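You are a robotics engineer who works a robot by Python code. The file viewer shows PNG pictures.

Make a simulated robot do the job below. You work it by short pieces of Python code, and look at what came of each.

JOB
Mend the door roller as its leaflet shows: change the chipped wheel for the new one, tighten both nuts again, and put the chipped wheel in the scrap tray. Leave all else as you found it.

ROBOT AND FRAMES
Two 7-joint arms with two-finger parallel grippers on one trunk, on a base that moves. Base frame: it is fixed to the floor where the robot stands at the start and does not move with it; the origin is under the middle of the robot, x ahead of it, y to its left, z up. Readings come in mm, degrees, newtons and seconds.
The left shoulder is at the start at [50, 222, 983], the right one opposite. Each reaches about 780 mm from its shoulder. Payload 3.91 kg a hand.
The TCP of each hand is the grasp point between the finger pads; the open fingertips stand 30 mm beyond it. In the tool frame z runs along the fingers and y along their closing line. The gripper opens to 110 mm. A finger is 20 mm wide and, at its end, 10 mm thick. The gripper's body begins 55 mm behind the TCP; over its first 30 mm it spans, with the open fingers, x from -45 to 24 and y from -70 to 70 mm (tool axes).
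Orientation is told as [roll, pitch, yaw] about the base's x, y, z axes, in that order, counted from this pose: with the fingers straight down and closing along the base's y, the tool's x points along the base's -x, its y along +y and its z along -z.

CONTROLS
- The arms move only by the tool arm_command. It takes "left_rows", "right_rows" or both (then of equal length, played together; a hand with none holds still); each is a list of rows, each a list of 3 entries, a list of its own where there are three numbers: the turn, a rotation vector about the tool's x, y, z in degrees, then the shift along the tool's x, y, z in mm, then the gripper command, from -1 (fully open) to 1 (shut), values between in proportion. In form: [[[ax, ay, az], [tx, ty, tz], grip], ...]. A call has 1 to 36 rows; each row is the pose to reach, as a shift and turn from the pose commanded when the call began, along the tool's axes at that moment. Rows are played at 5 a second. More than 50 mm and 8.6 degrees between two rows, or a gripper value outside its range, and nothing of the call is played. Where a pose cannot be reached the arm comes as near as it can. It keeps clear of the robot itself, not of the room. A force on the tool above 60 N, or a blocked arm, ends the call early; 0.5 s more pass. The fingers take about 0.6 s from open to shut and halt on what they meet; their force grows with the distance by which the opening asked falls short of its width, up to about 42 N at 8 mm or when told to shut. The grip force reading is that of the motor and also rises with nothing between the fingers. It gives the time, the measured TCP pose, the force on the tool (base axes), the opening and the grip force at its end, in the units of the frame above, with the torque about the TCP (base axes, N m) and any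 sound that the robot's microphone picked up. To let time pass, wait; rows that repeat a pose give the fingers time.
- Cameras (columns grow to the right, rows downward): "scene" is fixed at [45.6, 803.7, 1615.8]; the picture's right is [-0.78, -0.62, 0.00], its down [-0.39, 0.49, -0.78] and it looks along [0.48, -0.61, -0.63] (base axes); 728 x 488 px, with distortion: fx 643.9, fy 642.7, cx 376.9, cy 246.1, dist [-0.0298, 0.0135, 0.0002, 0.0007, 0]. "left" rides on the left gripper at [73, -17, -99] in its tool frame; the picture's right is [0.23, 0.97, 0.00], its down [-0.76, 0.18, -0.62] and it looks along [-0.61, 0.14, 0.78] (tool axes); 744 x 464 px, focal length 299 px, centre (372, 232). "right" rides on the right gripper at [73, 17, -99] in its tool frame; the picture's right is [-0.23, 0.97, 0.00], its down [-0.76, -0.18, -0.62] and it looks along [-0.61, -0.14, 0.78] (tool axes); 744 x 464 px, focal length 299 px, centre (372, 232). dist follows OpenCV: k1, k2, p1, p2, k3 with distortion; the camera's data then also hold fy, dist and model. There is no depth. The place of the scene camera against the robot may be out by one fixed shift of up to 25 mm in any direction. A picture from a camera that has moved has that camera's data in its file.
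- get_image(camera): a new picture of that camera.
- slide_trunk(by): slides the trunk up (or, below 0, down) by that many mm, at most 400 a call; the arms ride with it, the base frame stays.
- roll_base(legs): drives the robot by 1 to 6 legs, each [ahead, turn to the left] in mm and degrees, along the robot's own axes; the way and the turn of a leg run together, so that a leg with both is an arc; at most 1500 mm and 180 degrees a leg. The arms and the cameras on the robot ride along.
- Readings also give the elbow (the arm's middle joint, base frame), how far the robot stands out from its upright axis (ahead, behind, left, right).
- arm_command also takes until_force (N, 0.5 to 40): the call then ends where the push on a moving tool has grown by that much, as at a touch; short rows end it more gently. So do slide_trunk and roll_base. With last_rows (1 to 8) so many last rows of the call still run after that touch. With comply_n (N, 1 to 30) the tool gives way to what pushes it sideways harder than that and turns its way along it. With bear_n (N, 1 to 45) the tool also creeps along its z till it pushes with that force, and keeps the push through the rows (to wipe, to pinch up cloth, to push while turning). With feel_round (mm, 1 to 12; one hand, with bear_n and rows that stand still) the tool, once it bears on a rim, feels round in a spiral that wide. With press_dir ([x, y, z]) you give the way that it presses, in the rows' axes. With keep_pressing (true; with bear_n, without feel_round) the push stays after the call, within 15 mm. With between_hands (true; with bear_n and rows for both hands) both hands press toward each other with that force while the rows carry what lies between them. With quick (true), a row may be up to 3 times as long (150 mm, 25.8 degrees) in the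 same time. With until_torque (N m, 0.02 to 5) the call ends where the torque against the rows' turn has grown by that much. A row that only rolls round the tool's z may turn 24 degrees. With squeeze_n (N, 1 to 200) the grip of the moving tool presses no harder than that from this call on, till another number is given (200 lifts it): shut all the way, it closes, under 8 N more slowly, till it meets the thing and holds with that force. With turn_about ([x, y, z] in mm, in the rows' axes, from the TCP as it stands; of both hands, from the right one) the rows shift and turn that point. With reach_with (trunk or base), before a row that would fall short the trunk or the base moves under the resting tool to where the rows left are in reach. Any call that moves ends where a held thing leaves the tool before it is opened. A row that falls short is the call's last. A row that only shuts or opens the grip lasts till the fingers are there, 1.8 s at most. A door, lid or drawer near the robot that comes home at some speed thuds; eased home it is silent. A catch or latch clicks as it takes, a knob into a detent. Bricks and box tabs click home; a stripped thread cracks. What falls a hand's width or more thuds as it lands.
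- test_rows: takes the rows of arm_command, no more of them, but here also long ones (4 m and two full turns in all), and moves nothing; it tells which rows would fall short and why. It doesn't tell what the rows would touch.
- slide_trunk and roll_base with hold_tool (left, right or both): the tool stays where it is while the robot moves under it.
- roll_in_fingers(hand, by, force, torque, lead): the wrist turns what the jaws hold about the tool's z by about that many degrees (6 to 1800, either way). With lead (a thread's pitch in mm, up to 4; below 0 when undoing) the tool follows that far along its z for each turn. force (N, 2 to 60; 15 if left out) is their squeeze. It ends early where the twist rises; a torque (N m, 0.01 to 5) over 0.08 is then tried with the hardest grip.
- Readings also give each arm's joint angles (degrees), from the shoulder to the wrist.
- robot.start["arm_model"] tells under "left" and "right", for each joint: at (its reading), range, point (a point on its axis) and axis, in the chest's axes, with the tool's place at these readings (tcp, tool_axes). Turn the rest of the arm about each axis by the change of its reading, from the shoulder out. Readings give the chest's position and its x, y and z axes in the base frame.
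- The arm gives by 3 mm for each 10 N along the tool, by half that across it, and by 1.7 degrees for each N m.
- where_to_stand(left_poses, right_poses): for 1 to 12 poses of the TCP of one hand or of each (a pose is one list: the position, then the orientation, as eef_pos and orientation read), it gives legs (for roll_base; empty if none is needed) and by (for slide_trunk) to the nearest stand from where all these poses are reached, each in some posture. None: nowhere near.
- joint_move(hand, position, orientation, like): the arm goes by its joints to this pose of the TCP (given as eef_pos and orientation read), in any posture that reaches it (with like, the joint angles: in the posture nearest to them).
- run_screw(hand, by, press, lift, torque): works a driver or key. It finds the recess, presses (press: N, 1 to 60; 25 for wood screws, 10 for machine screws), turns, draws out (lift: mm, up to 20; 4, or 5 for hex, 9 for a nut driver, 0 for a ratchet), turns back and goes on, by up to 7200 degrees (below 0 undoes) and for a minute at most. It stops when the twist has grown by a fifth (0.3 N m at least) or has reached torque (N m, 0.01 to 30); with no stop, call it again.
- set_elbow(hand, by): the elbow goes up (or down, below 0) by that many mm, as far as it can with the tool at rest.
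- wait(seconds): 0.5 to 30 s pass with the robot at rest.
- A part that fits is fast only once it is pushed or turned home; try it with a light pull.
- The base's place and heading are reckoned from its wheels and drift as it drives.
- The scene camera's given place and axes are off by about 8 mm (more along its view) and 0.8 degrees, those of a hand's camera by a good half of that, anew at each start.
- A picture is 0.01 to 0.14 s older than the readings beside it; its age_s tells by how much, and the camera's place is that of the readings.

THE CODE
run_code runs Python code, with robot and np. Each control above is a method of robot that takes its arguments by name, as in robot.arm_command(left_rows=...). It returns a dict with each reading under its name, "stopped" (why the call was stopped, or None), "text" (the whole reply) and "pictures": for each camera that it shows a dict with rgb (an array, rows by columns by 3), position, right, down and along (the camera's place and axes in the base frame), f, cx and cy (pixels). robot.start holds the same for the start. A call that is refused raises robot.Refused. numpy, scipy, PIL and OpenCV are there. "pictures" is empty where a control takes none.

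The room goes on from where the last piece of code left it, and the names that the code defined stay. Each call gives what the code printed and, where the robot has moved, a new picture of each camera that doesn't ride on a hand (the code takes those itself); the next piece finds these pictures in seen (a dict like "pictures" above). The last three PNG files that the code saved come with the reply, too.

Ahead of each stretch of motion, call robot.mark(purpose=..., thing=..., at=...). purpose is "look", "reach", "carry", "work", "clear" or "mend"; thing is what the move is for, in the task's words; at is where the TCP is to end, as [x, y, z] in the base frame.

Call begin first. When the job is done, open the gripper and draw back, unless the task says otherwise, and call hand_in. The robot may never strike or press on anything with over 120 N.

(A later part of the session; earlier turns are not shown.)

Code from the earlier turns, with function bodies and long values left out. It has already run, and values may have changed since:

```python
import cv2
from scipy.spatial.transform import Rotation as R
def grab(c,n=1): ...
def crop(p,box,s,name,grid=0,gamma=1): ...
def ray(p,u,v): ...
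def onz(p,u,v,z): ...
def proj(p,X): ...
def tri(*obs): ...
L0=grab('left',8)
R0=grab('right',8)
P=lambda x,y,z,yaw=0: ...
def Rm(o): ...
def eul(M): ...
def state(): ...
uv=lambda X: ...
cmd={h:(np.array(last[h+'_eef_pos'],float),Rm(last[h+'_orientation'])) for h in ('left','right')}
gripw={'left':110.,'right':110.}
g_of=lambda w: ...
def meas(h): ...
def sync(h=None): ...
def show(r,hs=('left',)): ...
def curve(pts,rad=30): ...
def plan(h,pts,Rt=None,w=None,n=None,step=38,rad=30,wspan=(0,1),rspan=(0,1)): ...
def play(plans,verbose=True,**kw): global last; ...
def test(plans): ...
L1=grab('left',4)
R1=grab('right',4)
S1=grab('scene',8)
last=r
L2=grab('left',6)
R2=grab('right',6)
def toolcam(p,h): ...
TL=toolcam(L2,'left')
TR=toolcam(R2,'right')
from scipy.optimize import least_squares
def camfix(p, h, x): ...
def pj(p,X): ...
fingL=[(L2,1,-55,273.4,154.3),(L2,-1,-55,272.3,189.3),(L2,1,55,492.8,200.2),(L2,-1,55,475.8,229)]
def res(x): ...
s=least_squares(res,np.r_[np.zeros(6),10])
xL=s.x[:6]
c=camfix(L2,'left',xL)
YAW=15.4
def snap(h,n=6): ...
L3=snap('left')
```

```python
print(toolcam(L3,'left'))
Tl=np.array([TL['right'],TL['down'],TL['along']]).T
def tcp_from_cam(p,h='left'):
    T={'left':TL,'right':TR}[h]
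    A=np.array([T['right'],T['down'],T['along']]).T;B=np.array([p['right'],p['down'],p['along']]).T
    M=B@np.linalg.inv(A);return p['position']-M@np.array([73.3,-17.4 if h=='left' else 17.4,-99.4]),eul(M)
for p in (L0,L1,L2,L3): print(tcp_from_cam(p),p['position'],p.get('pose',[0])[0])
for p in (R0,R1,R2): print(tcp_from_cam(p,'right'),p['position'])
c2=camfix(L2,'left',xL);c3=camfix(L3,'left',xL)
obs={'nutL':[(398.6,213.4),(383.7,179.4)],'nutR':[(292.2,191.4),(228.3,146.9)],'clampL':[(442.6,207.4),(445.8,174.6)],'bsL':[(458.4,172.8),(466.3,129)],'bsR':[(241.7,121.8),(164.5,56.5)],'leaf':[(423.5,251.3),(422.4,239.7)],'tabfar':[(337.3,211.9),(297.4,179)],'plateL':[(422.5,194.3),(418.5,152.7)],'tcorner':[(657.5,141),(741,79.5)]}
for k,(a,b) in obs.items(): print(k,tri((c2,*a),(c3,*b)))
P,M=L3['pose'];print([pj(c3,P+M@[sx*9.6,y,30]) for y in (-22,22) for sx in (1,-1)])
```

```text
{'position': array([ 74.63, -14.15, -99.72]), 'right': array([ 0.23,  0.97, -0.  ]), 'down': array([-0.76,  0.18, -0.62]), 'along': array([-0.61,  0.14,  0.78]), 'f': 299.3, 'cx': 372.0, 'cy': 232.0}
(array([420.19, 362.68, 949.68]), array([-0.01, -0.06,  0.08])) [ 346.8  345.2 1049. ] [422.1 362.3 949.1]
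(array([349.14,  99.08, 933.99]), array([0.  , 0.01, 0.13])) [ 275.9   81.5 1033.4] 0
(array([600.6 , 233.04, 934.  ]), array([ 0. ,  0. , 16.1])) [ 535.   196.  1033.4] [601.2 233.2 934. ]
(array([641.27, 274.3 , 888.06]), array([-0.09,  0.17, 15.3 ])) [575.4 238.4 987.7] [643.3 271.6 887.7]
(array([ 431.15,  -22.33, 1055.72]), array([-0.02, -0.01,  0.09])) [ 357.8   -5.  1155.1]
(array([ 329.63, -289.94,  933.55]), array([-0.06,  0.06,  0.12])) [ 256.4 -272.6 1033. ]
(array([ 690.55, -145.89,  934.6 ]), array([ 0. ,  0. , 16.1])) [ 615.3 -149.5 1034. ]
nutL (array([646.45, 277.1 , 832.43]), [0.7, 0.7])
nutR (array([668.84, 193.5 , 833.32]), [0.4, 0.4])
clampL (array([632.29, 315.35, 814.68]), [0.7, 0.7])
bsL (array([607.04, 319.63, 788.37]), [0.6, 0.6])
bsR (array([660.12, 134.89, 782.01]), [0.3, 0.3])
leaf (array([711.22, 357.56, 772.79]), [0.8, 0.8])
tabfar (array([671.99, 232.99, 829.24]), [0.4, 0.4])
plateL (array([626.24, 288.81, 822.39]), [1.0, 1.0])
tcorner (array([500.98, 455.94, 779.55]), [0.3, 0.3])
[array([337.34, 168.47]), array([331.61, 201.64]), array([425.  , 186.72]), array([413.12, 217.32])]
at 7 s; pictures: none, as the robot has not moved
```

```python
def orth(A):
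    u,s,vt=np.linalg.svd(A);return u@vt
NOM={'left':(np.array([73.3,-17.4,-99.4]),orth(np.array([TL['right'],TL['down'],TL['along']]).T)),
     'right':(np.array([73.3,17.4,-99.4]),orth(np.array([TR['right'],TR['down'],TR['along']]).T))}
def mkcam(h,P,M,x,rgb=None):
    t,A=NOM[h];B=M@R.from_rotvec(x[3:6],degrees=True).as_matrix()@A
    return dict(position=P+M@(t+x[:3]),right=B[:,0],down=B[:,1],along=B[:,2],f=299.3,cx=372.,cy=232.,rgb=rgb)
views={}
views['L2']=dict(h='left',P=np.array([601.2,233.2,934.0]),M=Rm([0,0,16.1]),s=0.3,obs={k:v[0] for k,v in obs.items()})
views['L3']=dict(h='left',P=np.array([641.7,272.6,887.9]),M=Rm([-0.1,0.18,15.35]),s=0.5,obs={k:v[1] for k,v in obs.items()})
views['L0']=dict(h='left',P=np.array([421.1,362.5,949.4]),M=Rm([0,0,0]),s=4,sr=0.3,obs={'bsL':(306.3,260.3),'tcorner':(447,204)})
fing={'left':[(1,-55,273.4,154.3),(-1,-55,272.3,189.3),(1,55,492.8,200.2),(-1,55,475.8,229),(1,-22,343.3,169.3),(1,22,432.3,188.3),(-1,22,420.2,218)],
      'right':[(1,-54.85,274.4,190.7),(-1,-54.85,289,220),(1,54.85,498.8,145),(-1,54.85,497.4,182)]}
samez=[('nutL','nutR'),('bsL','bsR'),('leaf','tcorner')]
pts0={k:tri((c2,*a),(c3,*b))[0] for k,(a,b) in obs.items()}
extra=[]
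def BA(verbose=True):
    global mount,PT,VP
    vn=list(views);pn=sorted({k for v in views.values() for k in v['obs']})
    def unpack(x):
        m={'left':x[:6],'right':x[6:12]};hw=x[12]
        vp={n:(views[n]['P']+x[13+6*i:16+6*i],R.from_rotvec(x[16+6*i:19+6*i],degrees=True).as_matrix()@views[n]['M']) for i,n in enumerate(vn)}
        o=13+6*len(vn);pt={k:x[o+3*i:o+3*i+3] for i,k in enumerate(pn)}
        return m,hw,vp,pt
    def res(x,lab=None):
        m,hw,vp,pt=unpack(x);out=[]
        def add(name,r):
            r=np.atleast_1d(r);out.extend(r)
            if lab is not None and np.abs(r).max()>2: lab.append((name,np.round(r,1)))
        for h in m:
            add('mount',np.r_[m[h][:3]/4,m[h][3:]/0.45]);c=mkcam(h,np.zeros(3),np.eye(3),m[h])
            for sx,y,u,v in fing[h]: add('fing',(pj(c,[sx*hw,y,30])-[u,v])/0.6)
        add('hw',(hw-9.7)/0.5)
        for i,n in enumerate(vn):
            v=views[n];add(n+'pose',np.r_[x[13+6*i:16+6*i]/v['s'],x[16+6*i:19+6*i]/v.get('sr',0.08)])
            c=mkcam(v['h'],*vp[n],m[v['h']])
            for k,q in v['obs'].items(): add(n+k,(pj(c,pt[k])-q)/(1.0 if k in('leaf','tcorner','plateL') else 0.4))
        for k in pn: add('pt'+k,(pt[k]-pts0[k])/50)
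        for a,b in samez: add('z'+a,(pt[a][2]-pt[b][2])/(1.0 if a=='leaf' else 0.1))
        for f in extra: add('extra',f(pt,vp))
        return np.array(out)
    x0=np.r_[np.zeros(12),9.7,np.zeros(6*len(vn)),np.concatenate([pts0[k] for k in pn])]
    s=least_squares(res,x0,loss='soft_l1',f_scale=2);lab=[];res(s.x,lab)
    mount,hw,VP,PT=unpack(s.x)
    cov=np.linalg.inv(s.jac.T@s.jac);sd=np.sqrt(np.diag(cov));o=13+6*len(vn)
    if verbose:
        print('mount',mount,'hw',hw,'cost',s.cost,lab)
        for n in vn: print(n,VP[n][0],VP[n][0]-views[n]['P'],eul(VP[n][1]))
        for i,k in enumerate(pn): print(k,PT[k],sd[o+3*i:o+3*i+3])
def vcam(n,rgb=None): return mkcam(views[n]['h'],*VP[n],mount[views[n]['h']],rgb)
BA()
c=vcam('L3');z=PT['nutL'][2];print('dia',np.linalg.norm(onz(c,361.2,178,z)-onz(c,406.6,178,z)),'span',np.linalg.norm(PT['nutL']-PT['nutR']))
```

```text
mount {'left': array([ 2.14, -6.05, -0.85,  0.17,  0.23,  0.06]), 'right': array([ 1.37, -5.4 , -1.65,  0.53,  0.05, -0.39])} hw 9.509303656223437 cost 9.183523539468887 []
L2 [601.13 233.17 933.94] [-0.07 -0.03 -0.06] [-0.02  0.01 16.14]
L3 [641.88 272.67 888.08] [0.18 0.07 0.18] [-0.09  0.17 15.31]
L0 [421.66 362.99 948.82] [ 0.56  0.49 -0.58] [ 0.02  0.01 -0.01]
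bsL [606.69 318.59 787.73] [0.88 1.38 2.33]
bsR [657.18 135.9  787.73] [1.25 1.02 2.33]
clampL [631.16 313.12 816.48] [1.67 2.28 4.33]
leaf [707.72 353.67 776.53] [2.5  2.05 2.84]
nutL [642.97 273.74 838.6 ] [1.11 0.89 2.08]
nutR [665.15 193.19 838.6 ] [1.35 0.55 2.08]
plateL [624.6  286.36 825.7 ] [2.4  2.67 6.76]
tabfar [667.28 231.24 835.99] [1.7  0.56 2.68]
tcorner [499.65 457.75 776.52] [1.26 2.67 2.66]
dia 25.30556611567964 span 83.54886536334634
at 7 s; pictures: none, as the robot has not moved
```

```python
def rows_to(h,pts,Rt=None,w=None):
    p0,Ra=cmd[h];Rt=Ra if Rt is None else (Rm(Rt) if np.ndim(Rt)==1 else Rt)
    rv=R.from_matrix(Ra.T@Rt).as_rotvec(degrees=True);w=gripw[h] if w is None else w
    ws=w if np.ndim(w) else [w]*len(pts)
    return [[list(map(float,rv)),list(map(float,Ra.T@(np.array(p,float)-p0))),g_of(ww)] for p,ww in zip(pts,ws)],(np.array(pts[-1],float),Rt,ws[-1])
cmd['left']=(VP['L3'][0].copy(),VP['L3'][1].copy())
N1=np.array([643.0,273.7])
zs=[883,878,873,868,864,862,860.5,859,857.5,856,854.5,853,851.5,850]
pl=rows_to('left',[[*N1,z] for z in zs]+[[*N1,852.5]],[0,0,YAW],w=36)
robot.mark(purpose='reach',thing='left nut',at=[*N1,859])
r=play({'left':pl},until_force=3,last_rows=1);print(r['text'])
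L4=snap('left');print(tcp_from_cam(L4))
crop(L4,(0,0,744,464),2,'a.png');crop(L4,(320,160,460,260),10,'b.png',10);crop(L4,(160,130,320,230),9,'c.png',10)
```

```text
t 10.0 stopped None
  left [642.7, 273.2, 859.5] [0.1, -0.2, 15.8] F [0.8, 0.2, -0.6] M [0.0, -0.01, -0.01] w 35.8 gf 0.1 q [98.0, 38.6, -86.5, 110.2, 98.6, -95.8, 71.8]
time_s: 10.0
left_eef_pos: [642.7, 273.2, 859.5]
left_orientation: [0.1, -0.2, 15.8]
left_contact_force: [0.8, 0.2, -0.6]
left_moment: [0.0, -0.01, -0.01]
left_gripper_width: 35.8
left_grasp_force: 0.1
left_joint angles: [98.0, 38.6, -86.5, 110.2, 98.6, -95.8, 71.8]
left_elbow: [464.9, 501.7, 1016.9]
right_eef_pos: [691.1, -145.0, 934.5]
right_orientation: [0.0, 0.1, 16.0]
right_contact_force: [-0.6, 0.0, -0.8]
right_moment: [0.0, 0.02, -0.01]
right_gripper_width: 109.7
right_grasp_force: 0.1
right_joint angles: [122.8, 71.1, -97.1, 121.4, -68.1, 104.7, -127.5]
right_elbow: [571.8, -394.1, 1046.1]
left joints allow a turn about the tool's z of: [240.0, -100.0]
a touch in row 11; it went on from row 15
trunk travel left (down, up): [-225.0, 257.0]
robot x, y, heading: [292.4, 38.4, 15.9]
stands out: [445.0, 293.0, 452.0, 561.0]
chest position: [293.5, 40.2, 984.4]
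chest axes: [[0.9606, 0.2778, 0.0], [-0.2778, 0.9606, 0.0], [0.0, 0.0, 1.0]]
(array([641.15, 273.44, 859.4 ]), array([ 0.07, -0.21, 15.73]))
at 10 s; pictures: scene, a.png, b.png, c.png
```

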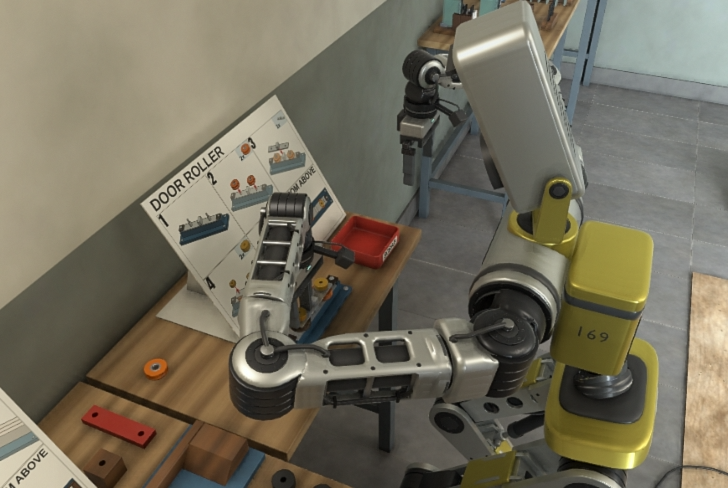

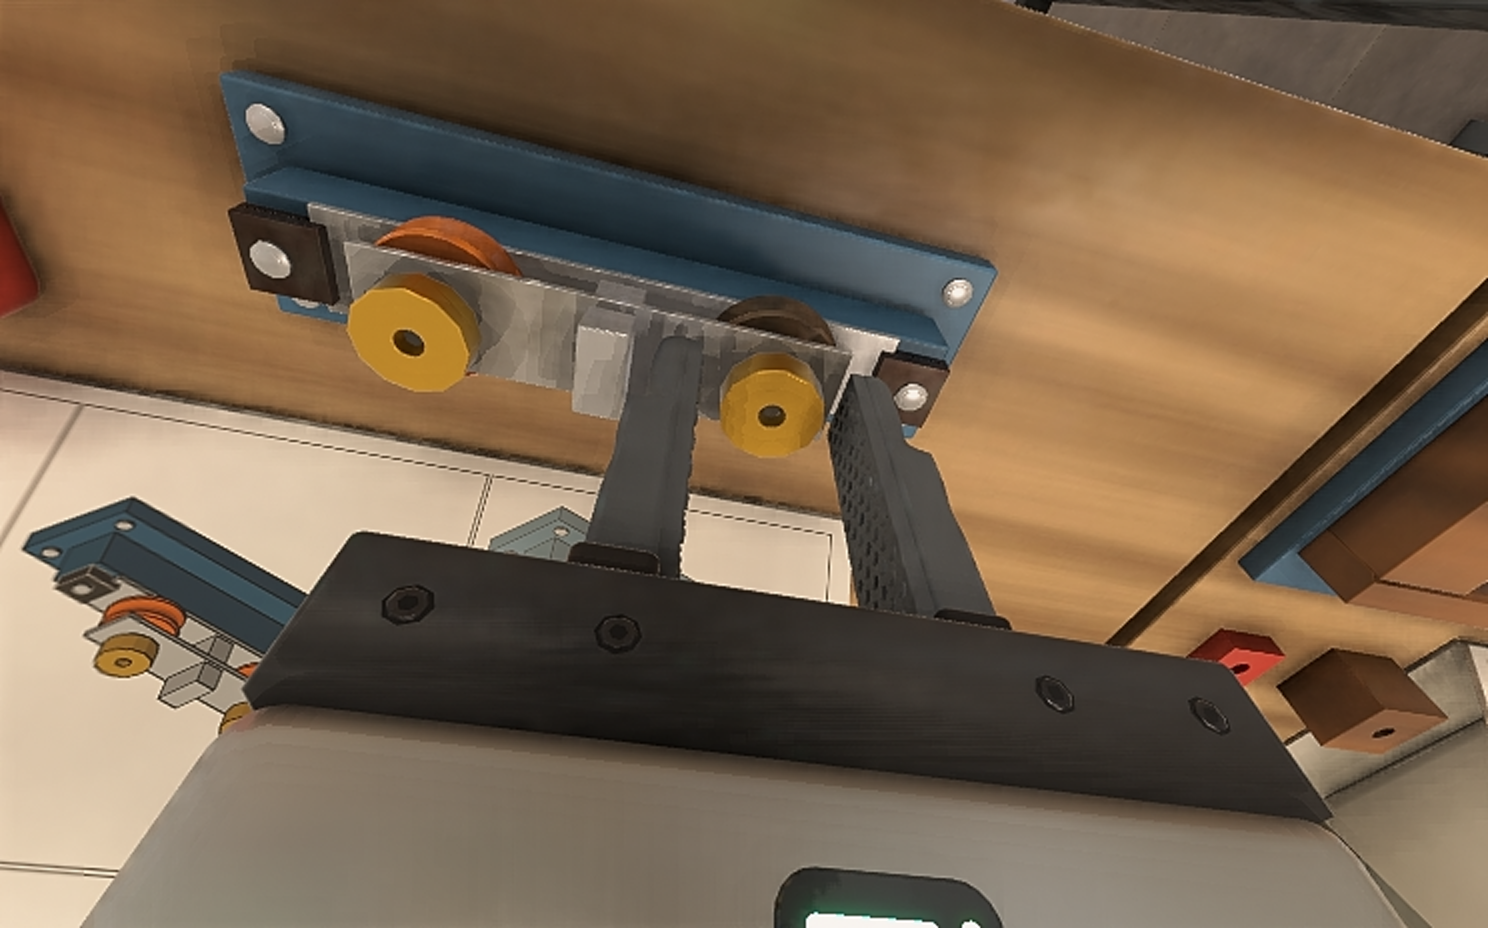

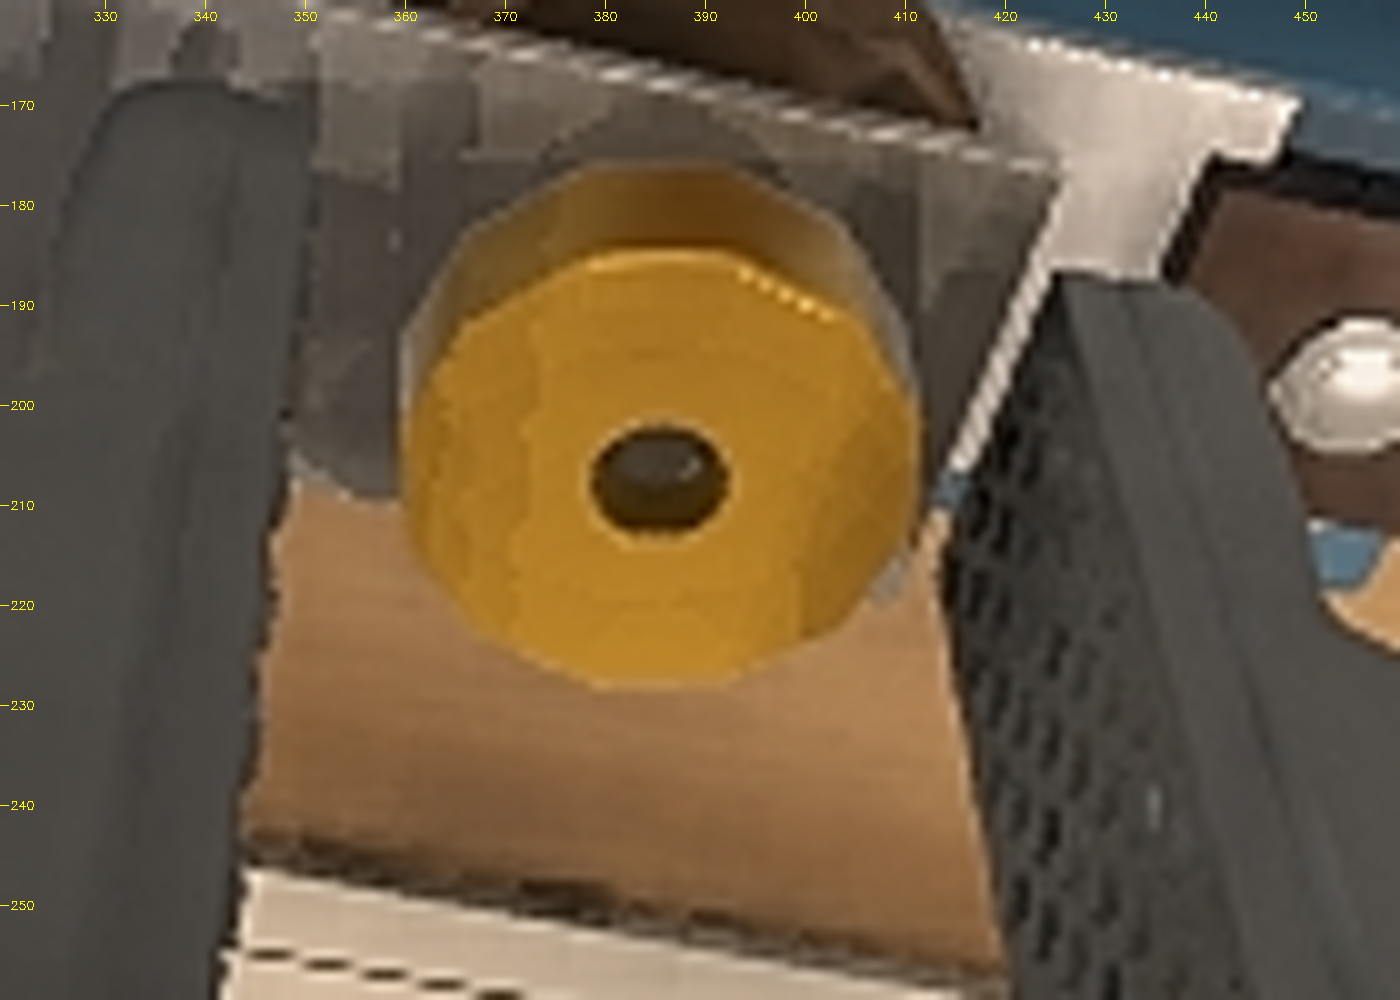

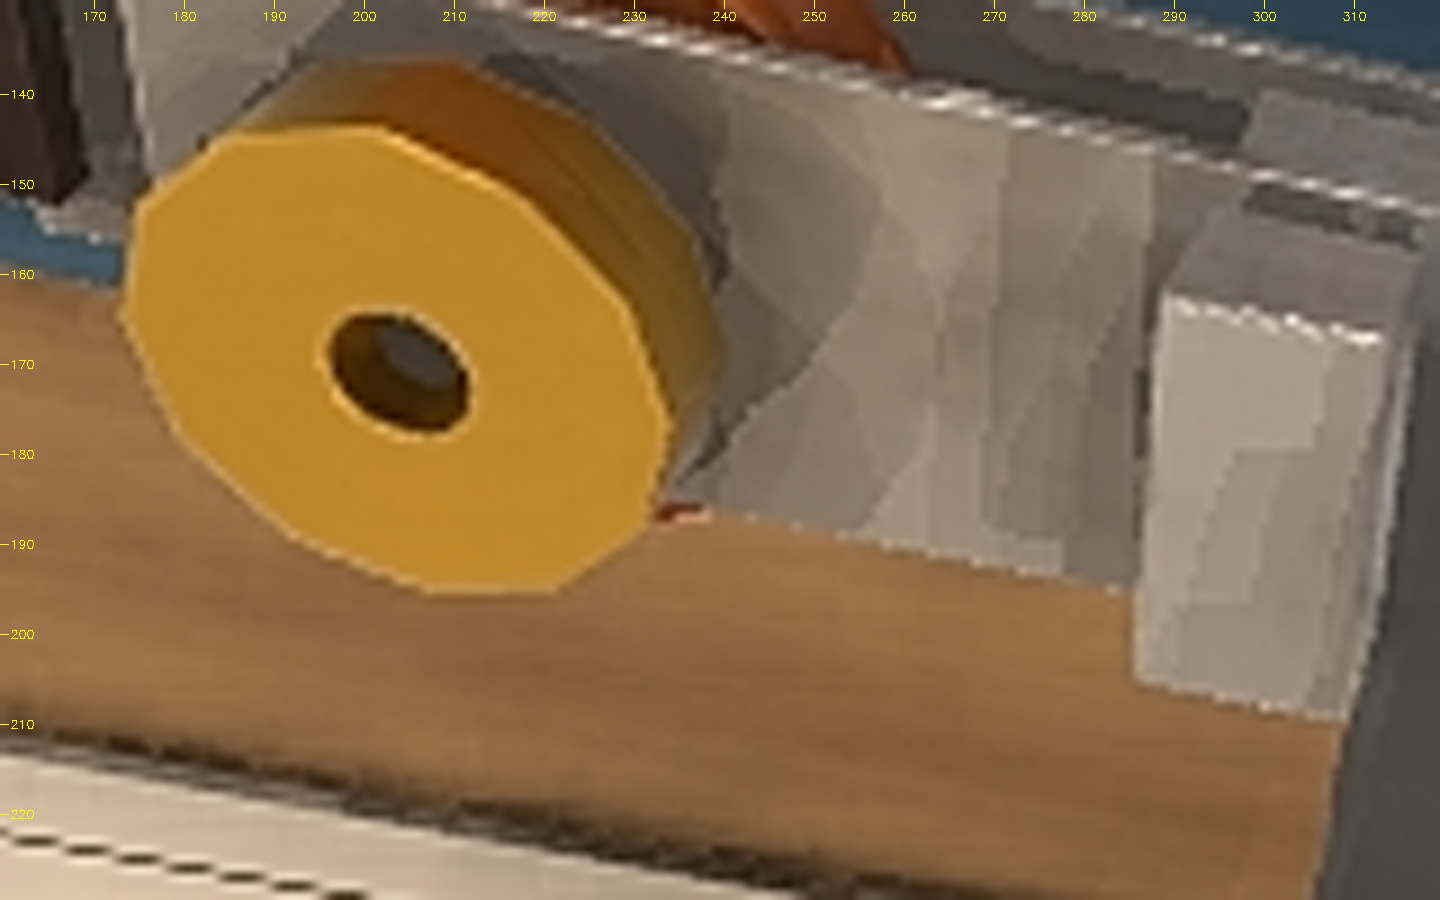

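```python
def blob(p,u,v,kind,rad=14,S=6):
    im=p['rgb'];x0=int(round(u))-rad;y0=int(round(v))-rad
    a=cv2.resize(im[y0:y0+2*rad+1,x0:x0+2*rad+1],None,fx=S,fy=S,interpolation=cv2.INTER_CUBIC).astype(float)
    if kind=='dome': f=a[...,0]
    elif kind=='clamp': f=a[...,2]
    elif kind=='hole': f=-(a[...,0]-a[...,2])
    cy,cx=int((v-y0+.5)*S),int((u-x0+.5)*S)
    yy,xx=np.mgrid[:f.shape[0],:f.shape[1]];d=np.hypot(xx-cx,yy-cy)/S
    inn=np.percentile(f[d<3],30);out=np.median(f[(d>rad-4)&(d<rad-1)])
    m=(f>out+(inn-out)*(0.35 if kind!='hole' else 0.5)).astype(np.uint8)
    n,l=cv2.connectedComponents(m);k=np.bincount(l[d<3]);k[0]=0;m=(l==k.argmax()).astype(np.uint8)
    cs,_=cv2.findContours(m,cv2.RETR_EXTERNAL,cv2.CHAIN_APPROX_NONE);hull=cv2.convexHull(max(cs,key=len));mm=cv2.moments(hull)
    return (round((mm['m10']/mm['m00']+.5)/S-.5+x0,2),round((mm['m01']/mm['m00']+.5)/S-.5+y0,2)),round(np.sqrt(mm['m00']/np.pi)/S,1)
views['L4']=dict(h='left',P=np.array([642.7,273.6,859.45]),M=Rm([0.07,-0.2,15.75]),s=0.6,obs={'nutL':(385.6,207.5),'nutR':(203.9,171.0),'plateL':(425.4,176.2),'tabfar':(285.5,205.3),'clampL':(454.8,197.8),'bsL':(478.7,146),'bsR':(132.3,61.5),'leaf':(420.3,260),'clampR':(135,129.5)})
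views['L3']['obs']['clampR']=(167.5,114);pts0['clampR']=np.array([676.,153,817]);samez.append(('clampL','clampR'))
for n,p in (('L2',L2),('L3',L3),('L4',L4)):
    for k,kind in (('bsL','dome'),('bsR','dome'),('clampL','clamp'),('clampR','clamp')):
        if k in views[n]['obs']:
            q,rr=blob(p,*views[n]['obs'][k],kind,rad=15 if k[-1]=='R' and n!='L2' else 11);print(n,k,views[n]['obs'][k],q,rr)
            if np.hypot(*(np.array(q)-views[n]['obs'][k]))<1.2: views[n]['obs'][k]=q
fing['left']+=[(1,-17.9,351.3,170.8),(1,17.9,424.8,186.6),(-1,17.9,413.0,216.6)]
extra.append(lambda pt,vp:(pt['plateL'][2]-827.1)/0.5)
BA()
c=vcam('L4');z=PT['nutL'][2];print('dia',np.linalg.norm(onz(c,359.6,206,z)-onz(c,411.6,206,z)),'span',np.linalg.norm(PT['nutL']-PT['nutR']))
P,M=VP['L4'];print('nut in tool',M.T@(PT['nutL']-P))
a=onz(c,392.5,184,z);o,d=ray(c,392,175.5);t=((a-o)[:2]@d[:2])/(d[:2]@d[:2]);print('nut bottom',o+t*d)
```

```text
L2 bsL (458.4, 172.8) (458.53, 172.85) 4.5
L2 bsR (241.7, 121.8) (241.5, 121.88) 5.7
L2 clampL (442.6, 207.4) (442.55, 207.54) 4.7
L3 bsL (466.3, 129) (466.96, 128.98) 6.1
L3 bsR (164.5, 56.5) (164.12, 55.91) 8.3
L3 clampL (445.8, 174.6) (445.91, 174.7) 6.6
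L3 clampR (167.5, 114) (167.32, 113.95) 8.2
L4 bsL (478.7, 146) (478.87, 145.75) 6.6
L4 bsR (132.3, 61.5) (132.0, 61.51) 9.5
L4 clampL (454.8, 197.8) (455.18, 198.22) 7.3
L4 clampR (135, 129.5) (134.62, 129.44) 9.4
mount {'left': array([ 2.42, -6.22, -0.33,  0.12,  0.04,  0.03]), 'right': array([ 1.33, -5.4 , -1.66,  0.53,  0.06, -0.38])} hw 9.482300040265432 cost 21.745179775878874 [('fing', array([2.2, 0.4])), ('L4leaf', array([3.8, 0.3]))]
L2 [601.14 233.22 933.94] [-0.06  0.02 -0.06] [-0.02  0.02 16.13]
L3 [642.24 272.96 888.03] [0.54 0.36 0.13] [-0.09  0.16 15.31]
L0 [420.81 363.65 948.74] [-0.29  1.15 -0.66] [0.03 0.02 0.01]
L4 [642.25 272.93 859.55] [-0.45 -0.67  0.1 ] [ 0.07 -0.2  15.77]
bsL [607.23 319.46 787.15] [0.73 1.15 1.78]
bsR [657.86 136.06 787.15] [1.04 0.87 1.78]
clampL [632.46 314.48 814.4 ] [1.1  1.52 2.59]
clampR [676.68 153.26 814.4 ] [1.74 1.31 2.59]
leaf [709.82 353.8  775.07] [2.31 1.97 2.58]
nutL [643.84 274.38 837.66] [0.89 0.73 1.56]
nutR [666.13 193.47 837.66] [1.09 0.5  1.56]
plateL [624.52 286.11 827.09] [0.59 0.59 0.5 ]
tabfar [668.08 231.52 835.23] [1.41 0.47 2.03]
tcorner [499.98 459.24 775.13] [1.13 2.46 2.4 ]
dia 25.224286155850283 span 83.9248406041406
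nut in tool [-1.85  0.94 21.9 ]
nut bottom [631.03 270.83 829.51]
at 10 s; pictures: none, as the robot has not moved
```

```python
cmd['left']=(VP['L4'][0].copy(),VP['L4'][1].copy())
c=vcam('L4');N1=onz(c,385.6,207.5,837.0);N2=onz(c,203.9,171.0,837.0);print(N1,N2)
robot.mark(purpose='reach',thing='left nut',at=[N1[0],N1[1],858.8])
pl=rows_to('left',[[N1[0],N1[1],858.8]]*3,[0,0,15.7],w=[33,0,0])
r=play({'left':pl},squeeze_n=25);print(r['text'][:400])
L5=snap('left');crop(L5,(320,160,460,260),10,'b.png',10)
```

```text
[644.23 274.73 837.  ] [666.7  193.34 837.  ]
t 11.0 stopped None
  left [644.1, 272.9, 860.7] [-0.2, 0.0, 15.2] F [1.6, -2.4, -0.1] M [0.0, 0.03, 0.03] w 24.8 gf 22.2 q [97.8, 38.7, -86.4, 109.4, 98.7, -95.7, 70.5]
time_s: 11.0
left_eef_pos: [644.1, 272.9, 860.7]
left_orientation: [-0.2, 0.0, 15.2]
left_contact_force: [1.6, -2.4, -0.1]
left_mean force: [2.12, -2.18, 0.16]
left_moment: [0.0, 0.03, 0.03]
left_gripper_width: 24.8
left_grasp_force: 22.2
left_joint angles: [97.8, 38.7, -86.4, 109.4, 98.7, -95.7, 70.5]
left_elbow: [465.4, 500.7, 1017.7]
right_eef_pos: [691.2, -145.2, 934.3]
right_orientation: [0.0
at 11 s; pictures: scene, b.png
```

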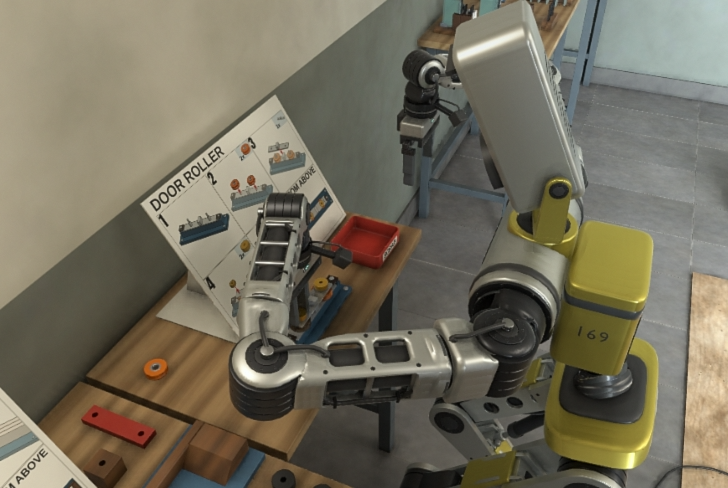

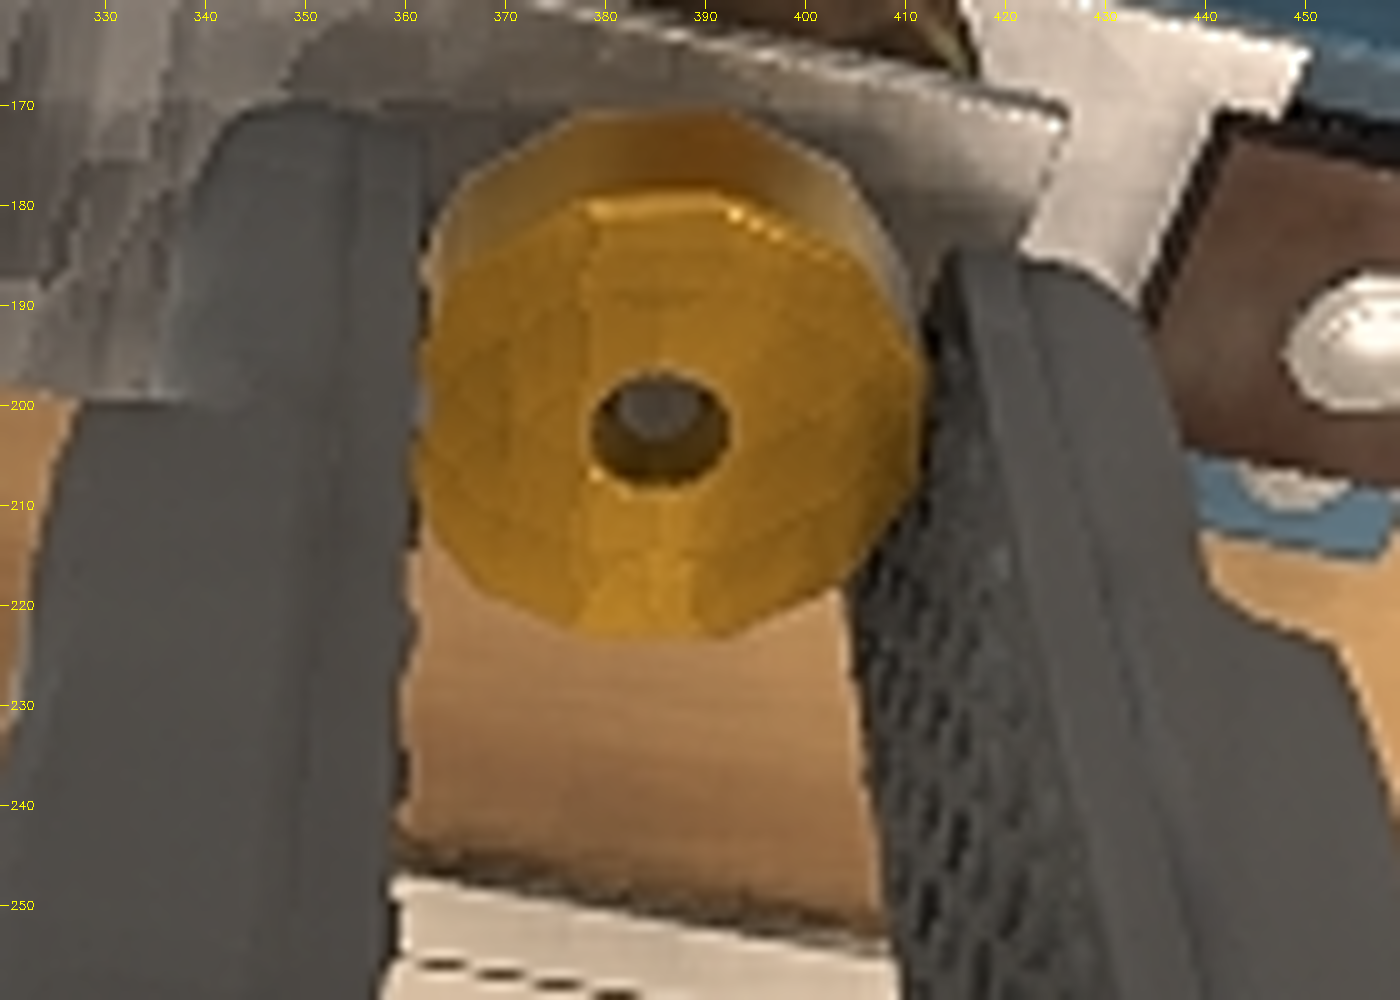

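```python
def locate(p,h='left',keys=('bsL','bsR','clampL','clampR'),more={},verbose=True):
    P0,M0=p['pose'];Pc,oc=tcp_from_cam(p,h);P0=(P0+Pc)/2;M0=orth(M0+Rm(oc))
    c=mkcam(h,P0,M0,mount[h]);ob={}
    for k in keys:
        q=pj(c,PT[k]);dist=(PT[k]-c['position'])@c['along']
        if not(18<q[0]<726 and 18<q[1]<300): continue
        rad=int(round(4.3*299/dist*1.2+5))
        try:
            q2,rr=blob(p,*q,'dome' if k[0]=='b' else 'clamp',rad=rad);q2,rr=blob(p,*q2,'dome' if k[0]=='b' else 'clamp',rad=rad)
        except Exception as e: continue
        if 3.5<rr*dist/299<5.3 and np.hypot(*(q2-q))<8: ob[k]=q2
    ob.update(more)
    def res(x):
        c=mkcam(h,P0+x[:3],R.from_rotvec(x[3:],degrees=True).as_matrix()@M0,mount[h])
        return np.r_[x[:3]/1.0,x[3:]/0.08,np.concatenate([(pj(c,PT[k])-q)/0.35 for k,q in ob.items()]) if ob else []]
    s=least_squares(res,np.zeros(6),loss='soft_l1')
    P=P0+s.x[:3];M=R.from_rotvec(s.x[3:],degrees=True).as_matrix()@M0
    p['cam']=mkcam(h,P,M,mount[h],p['rgb']);p['vp']=(P,M);p['ob']=ob
    if verbose: print('located',P,eul(M),'read',P0,list(ob),'res',s.fun[6:]*0.35)
    return P,M
P,M=locate(L5,more={'nutR':blob(L5,204,166,'hole',rad=15)[0]})
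print(tcp_from_cam(L5))
q=blob(L5,385.6,202.5,'hole',rad=14)[0];X=onz(L5['cam'],*q,837);print(q,X,M.T@(X-P))
locate(L4);locate(L3);
```

```text
located [644.78 274.45 859.43] [-0.19 -0.07 15.32] read [643.98 273.92 860.22] ['bsL', 'bsR', 'clampL', 'clampR', 'nutR'] res [-0.06 -0.13  0.03  0.02 -0.02 -0.02 -0.01 -0.1   0.05  0.21]
(array([643.87, 274.93, 859.74]), array([-0.17, -0.14, 15.4 ]))
(385.53, 202.27) [644.08 274.53 837.  ] [ 0.68  0.34 22.43]
located [642.24 272.92 859.56] [ 0.07 -0.21 15.77] read [641.92 273.32 859.45] ['bsL', 'bsR', 'clampL', 'clampR'] res [-0.08 -0.03 -0.   -0.04  0.06  0.01 -0.01  0.06]
located [642.29 272.95 888.06] [-0.08  0.18 15.31] read [642.29 272.95 887.88] ['bsL', 'bsR', 'clampL', 'clampR'] res [ 0.01  0.12 -0.04 -0.02 -0.01  0.03  0.04 -0.1 ]
at 11 s; pictures: none, as the robot has not moved
```

```python
robot.mark(purpose='work',thing='left nut',at=[644.2,274.6,860])
r=robot.roll_in_fingers(hand='left',by=-360,force=20,torque=1.0,lead=-1.0);last=r;print(r['text'])
L6=snap('left');locate(L6);crop(L6,(0,0,744,464),2,'a.png');crop(L6,(320,160,460,260),10,'b.png',10)
```

```text
time_s: 40.3
left_eef_pos: [643.3, 274.2, 862.4]
left_orientation: [-0.1, 0.1, 15.5]
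left_contact_force: [0.3, 0.2, 0.0]
left_mean force: [0.33, -0.17, 0.24]
left_moment: [-0.02, -0.02, 0.02]
left_gripper_width: 39.6
left_grasp_force: 0.0
left_joint angles: [85.5, 37.1, -72.6, 110.0, 91.8, -105.0, 72.1]
left_elbow: [475.8, 494.9, 975.5]
right_eef_pos: [691.1, -145.0, 934.4]
right_orientation: [0.0, 0.1, 16.0]
right_contact_force: [0.0, 0.1, -0.1]
right_mean force: [-0.03, 0.06, 0.04]
right_moment: [0.02, 0.01, 0.02]
right_gripper_width: 109.7
right_grasp_force: 0.0
right_joint angles: [122.1, 71.5, -97.5, 122.0, -68.9, 103.9, -127.5]
right_elbow: [574.1, -396.0, 1047.8]
trunk travel left (down, up): [-232.0, 251.0]
robot x, y, heading: [292.4, 38.4, 15.9]
stands out: [446.0, 293.0, 452.0, 562.0]
chest position: [292.8, 40.9, 990.3]
chest axes: [[0.9606, 0.2778, 0.0], [-0.2778, 0.9606, 0.0], [0.0, 0.0, 1.0]]
fingers rolled: -360.0
strokes: 3
located [643.03 273.77 860.78] [-0.06  0.08 15.58] read [642.54 274.55 861.33] ['bsL', 'bsR', 'clampL', 'clampR'] res [ 0.2  -0.24  0.06  0.04 -0.3  -0.   -0.05  0.12]
at 40 s; pictures: scene, a.png, b.png
```

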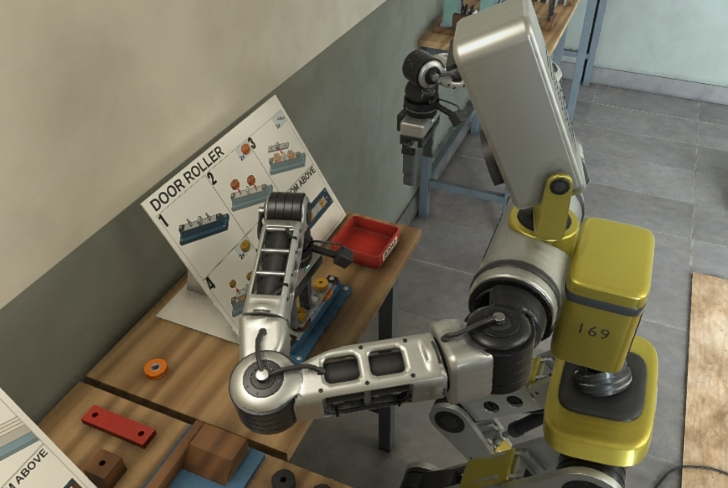

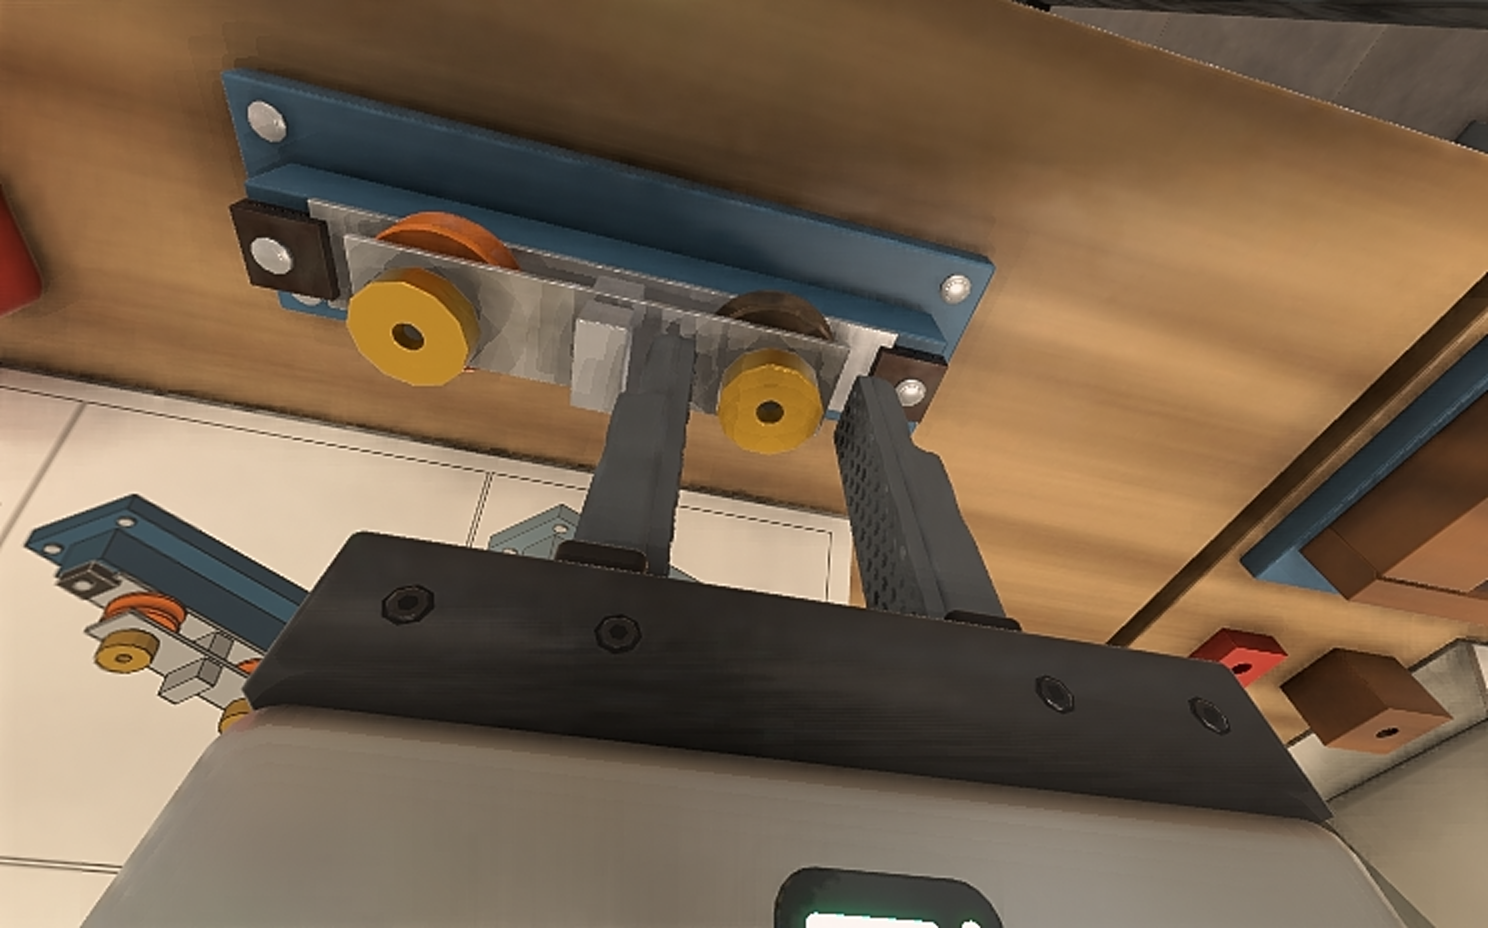

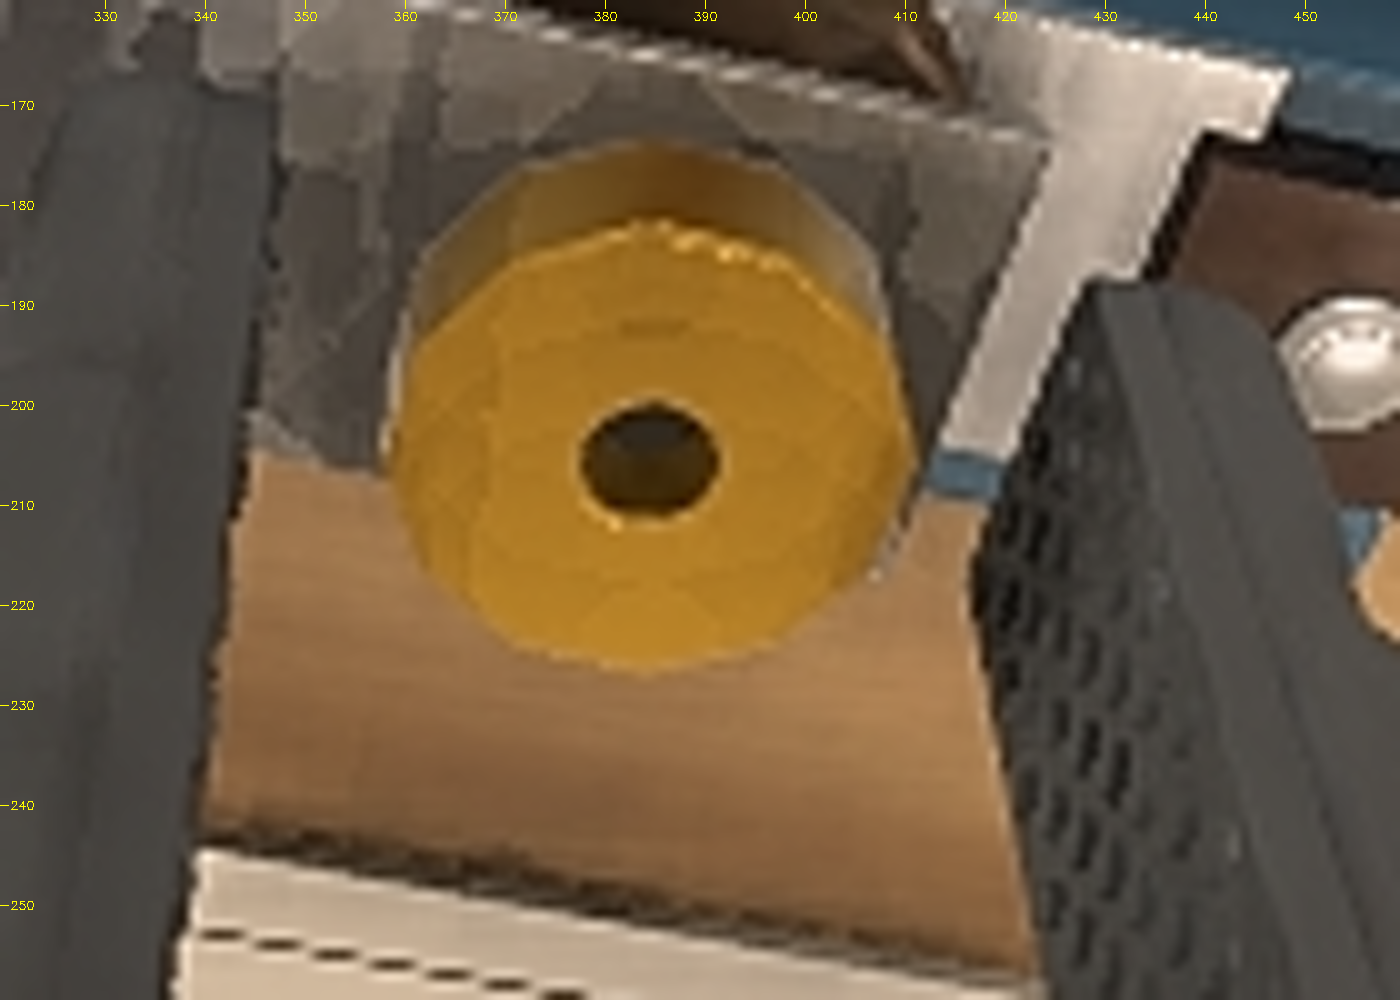

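```python
def zon(c,u,v,N):
    o,d=ray(c,u,v);t=((np.array(N)[:2]-o[:2])@d[:2])/(d[:2]@d[:2]);return o+t*d
for p in (L3,L4,L5,L6):
    q=pj(p['cam'],[*N1[:2],837.5]);q=blob(p,*q,'hole',rad=14)[0];q2=blob(p,*pj(p['cam'],N2),'hole',rad=15)[0]
    print(q,zon(p['cam'],*q,N1),zon(p['cam'],*q2,N2))
c2=vcam('L2');c1=mkcam('left',np.array([349.1,99.7,934]),Rm([0,0,.1]),mount['left']);c0=vcam('L0')
print(tri((c2,700,214),(c1,669,324.5)),tri((c2,666,207),(c1,640,325)))
print(tri((c0,732,286),(S1,0,0))[0]*0,onz(c0,675,242,790))
```

```text
(383.76, 179.31) [644.3  274.63 836.53] [666.66 193.25 836.55]
(385.47, 207.42) [644.27 274.68 836.92] [666.7  193.36 836.77]
(385.55, 202.31) [644.28 274.67 836.67] [666.63 193.18 836.85]
(384.5, 205.38) [644.36 274.54 837.79] [666.63 193.19 836.82]
(array([525.2 , 552.89, 790.9 ]), [0.6, 0.6]) (array([536.78, 517.57, 789.44]), [0.4, 0.4])
[0. 0. 0.] [480.77 722.89 790.  ]
at 40 s; pictures: none, as the robot has not moved
```

```python
import time
t0=time.time()
robot.mark(purpose='work',thing='left nut',at=[644.2,274.6,866])
r=robot.roll_in_fingers(hand='left',by=-1800,force=15,lead=-1.0);last=r;print(r['text']);print(time.time()-t0)
L7=snap('left');locate(L7);crop(L7,(0,0,744,464),2,'a.png');crop(L7,(320,150,460,250),10,'b.png',10)
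```

```text
time_s: 109.1
left_eef_pos: [643.4, 273.0, 866.0]
left_orientation: [-0.2, -0.1, 95.9]
left_contact_force: [-0.2, 0.9, 0.5]
left_mean force: [-0.16, 0.23, 0.07]
left_moment: [0.01, 0.01, -0.03]
left_gripper_width: 38.5
left_grasp_force: 0.2
left_joint angles: [74.9, 33.0, -59.2, 110.1, 84.9, -115.2, 152.2]
left_elbow: [482.8, 481.8, 935.0]
right_eef_pos: [691.1, -145.0, 934.4]
right_orientation: [0.0, 0.1, 16.0]
right_contact_force: [-0.2, -1.2, 0.5]
right_mean force: [0.2, 0.14, -0.09]
right_moment: [-0.02, -0.02, 0.0]
right_gripper_width: 109.7
right_grasp_force: 0.0
right_joint angles: [122.0, 71.7, -97.7, 122.2, -69.1, 103.7, -127.5]
right_elbow: [572.0, -396.3, 1051.2]
trunk travel left (down, up): [-235.0, 248.0]
robot x, y, heading: [292.4, 38.4, 15.9]
stands out: [460.0, 293.0, 439.0, 562.0]
chest position: [293.5, 41.1, 992.2]
chest axes: [[0.9606, 0.2778, 0.0], [-0.2778, 0.9606, 0.0], [0.0, 0.0, 1.0]]
fingers rolled: -980.0
strokes: 6
32.981059312820435
located [643.83 272.69 864.42] [-0.2  -0.13 95.82] read [642.42 272.95 865.08] ['bsL', 'clampL'] res [-0.11 -0.03  0.04 -0.03]
at 109 s; pictures: scene, a.png, b.png
```

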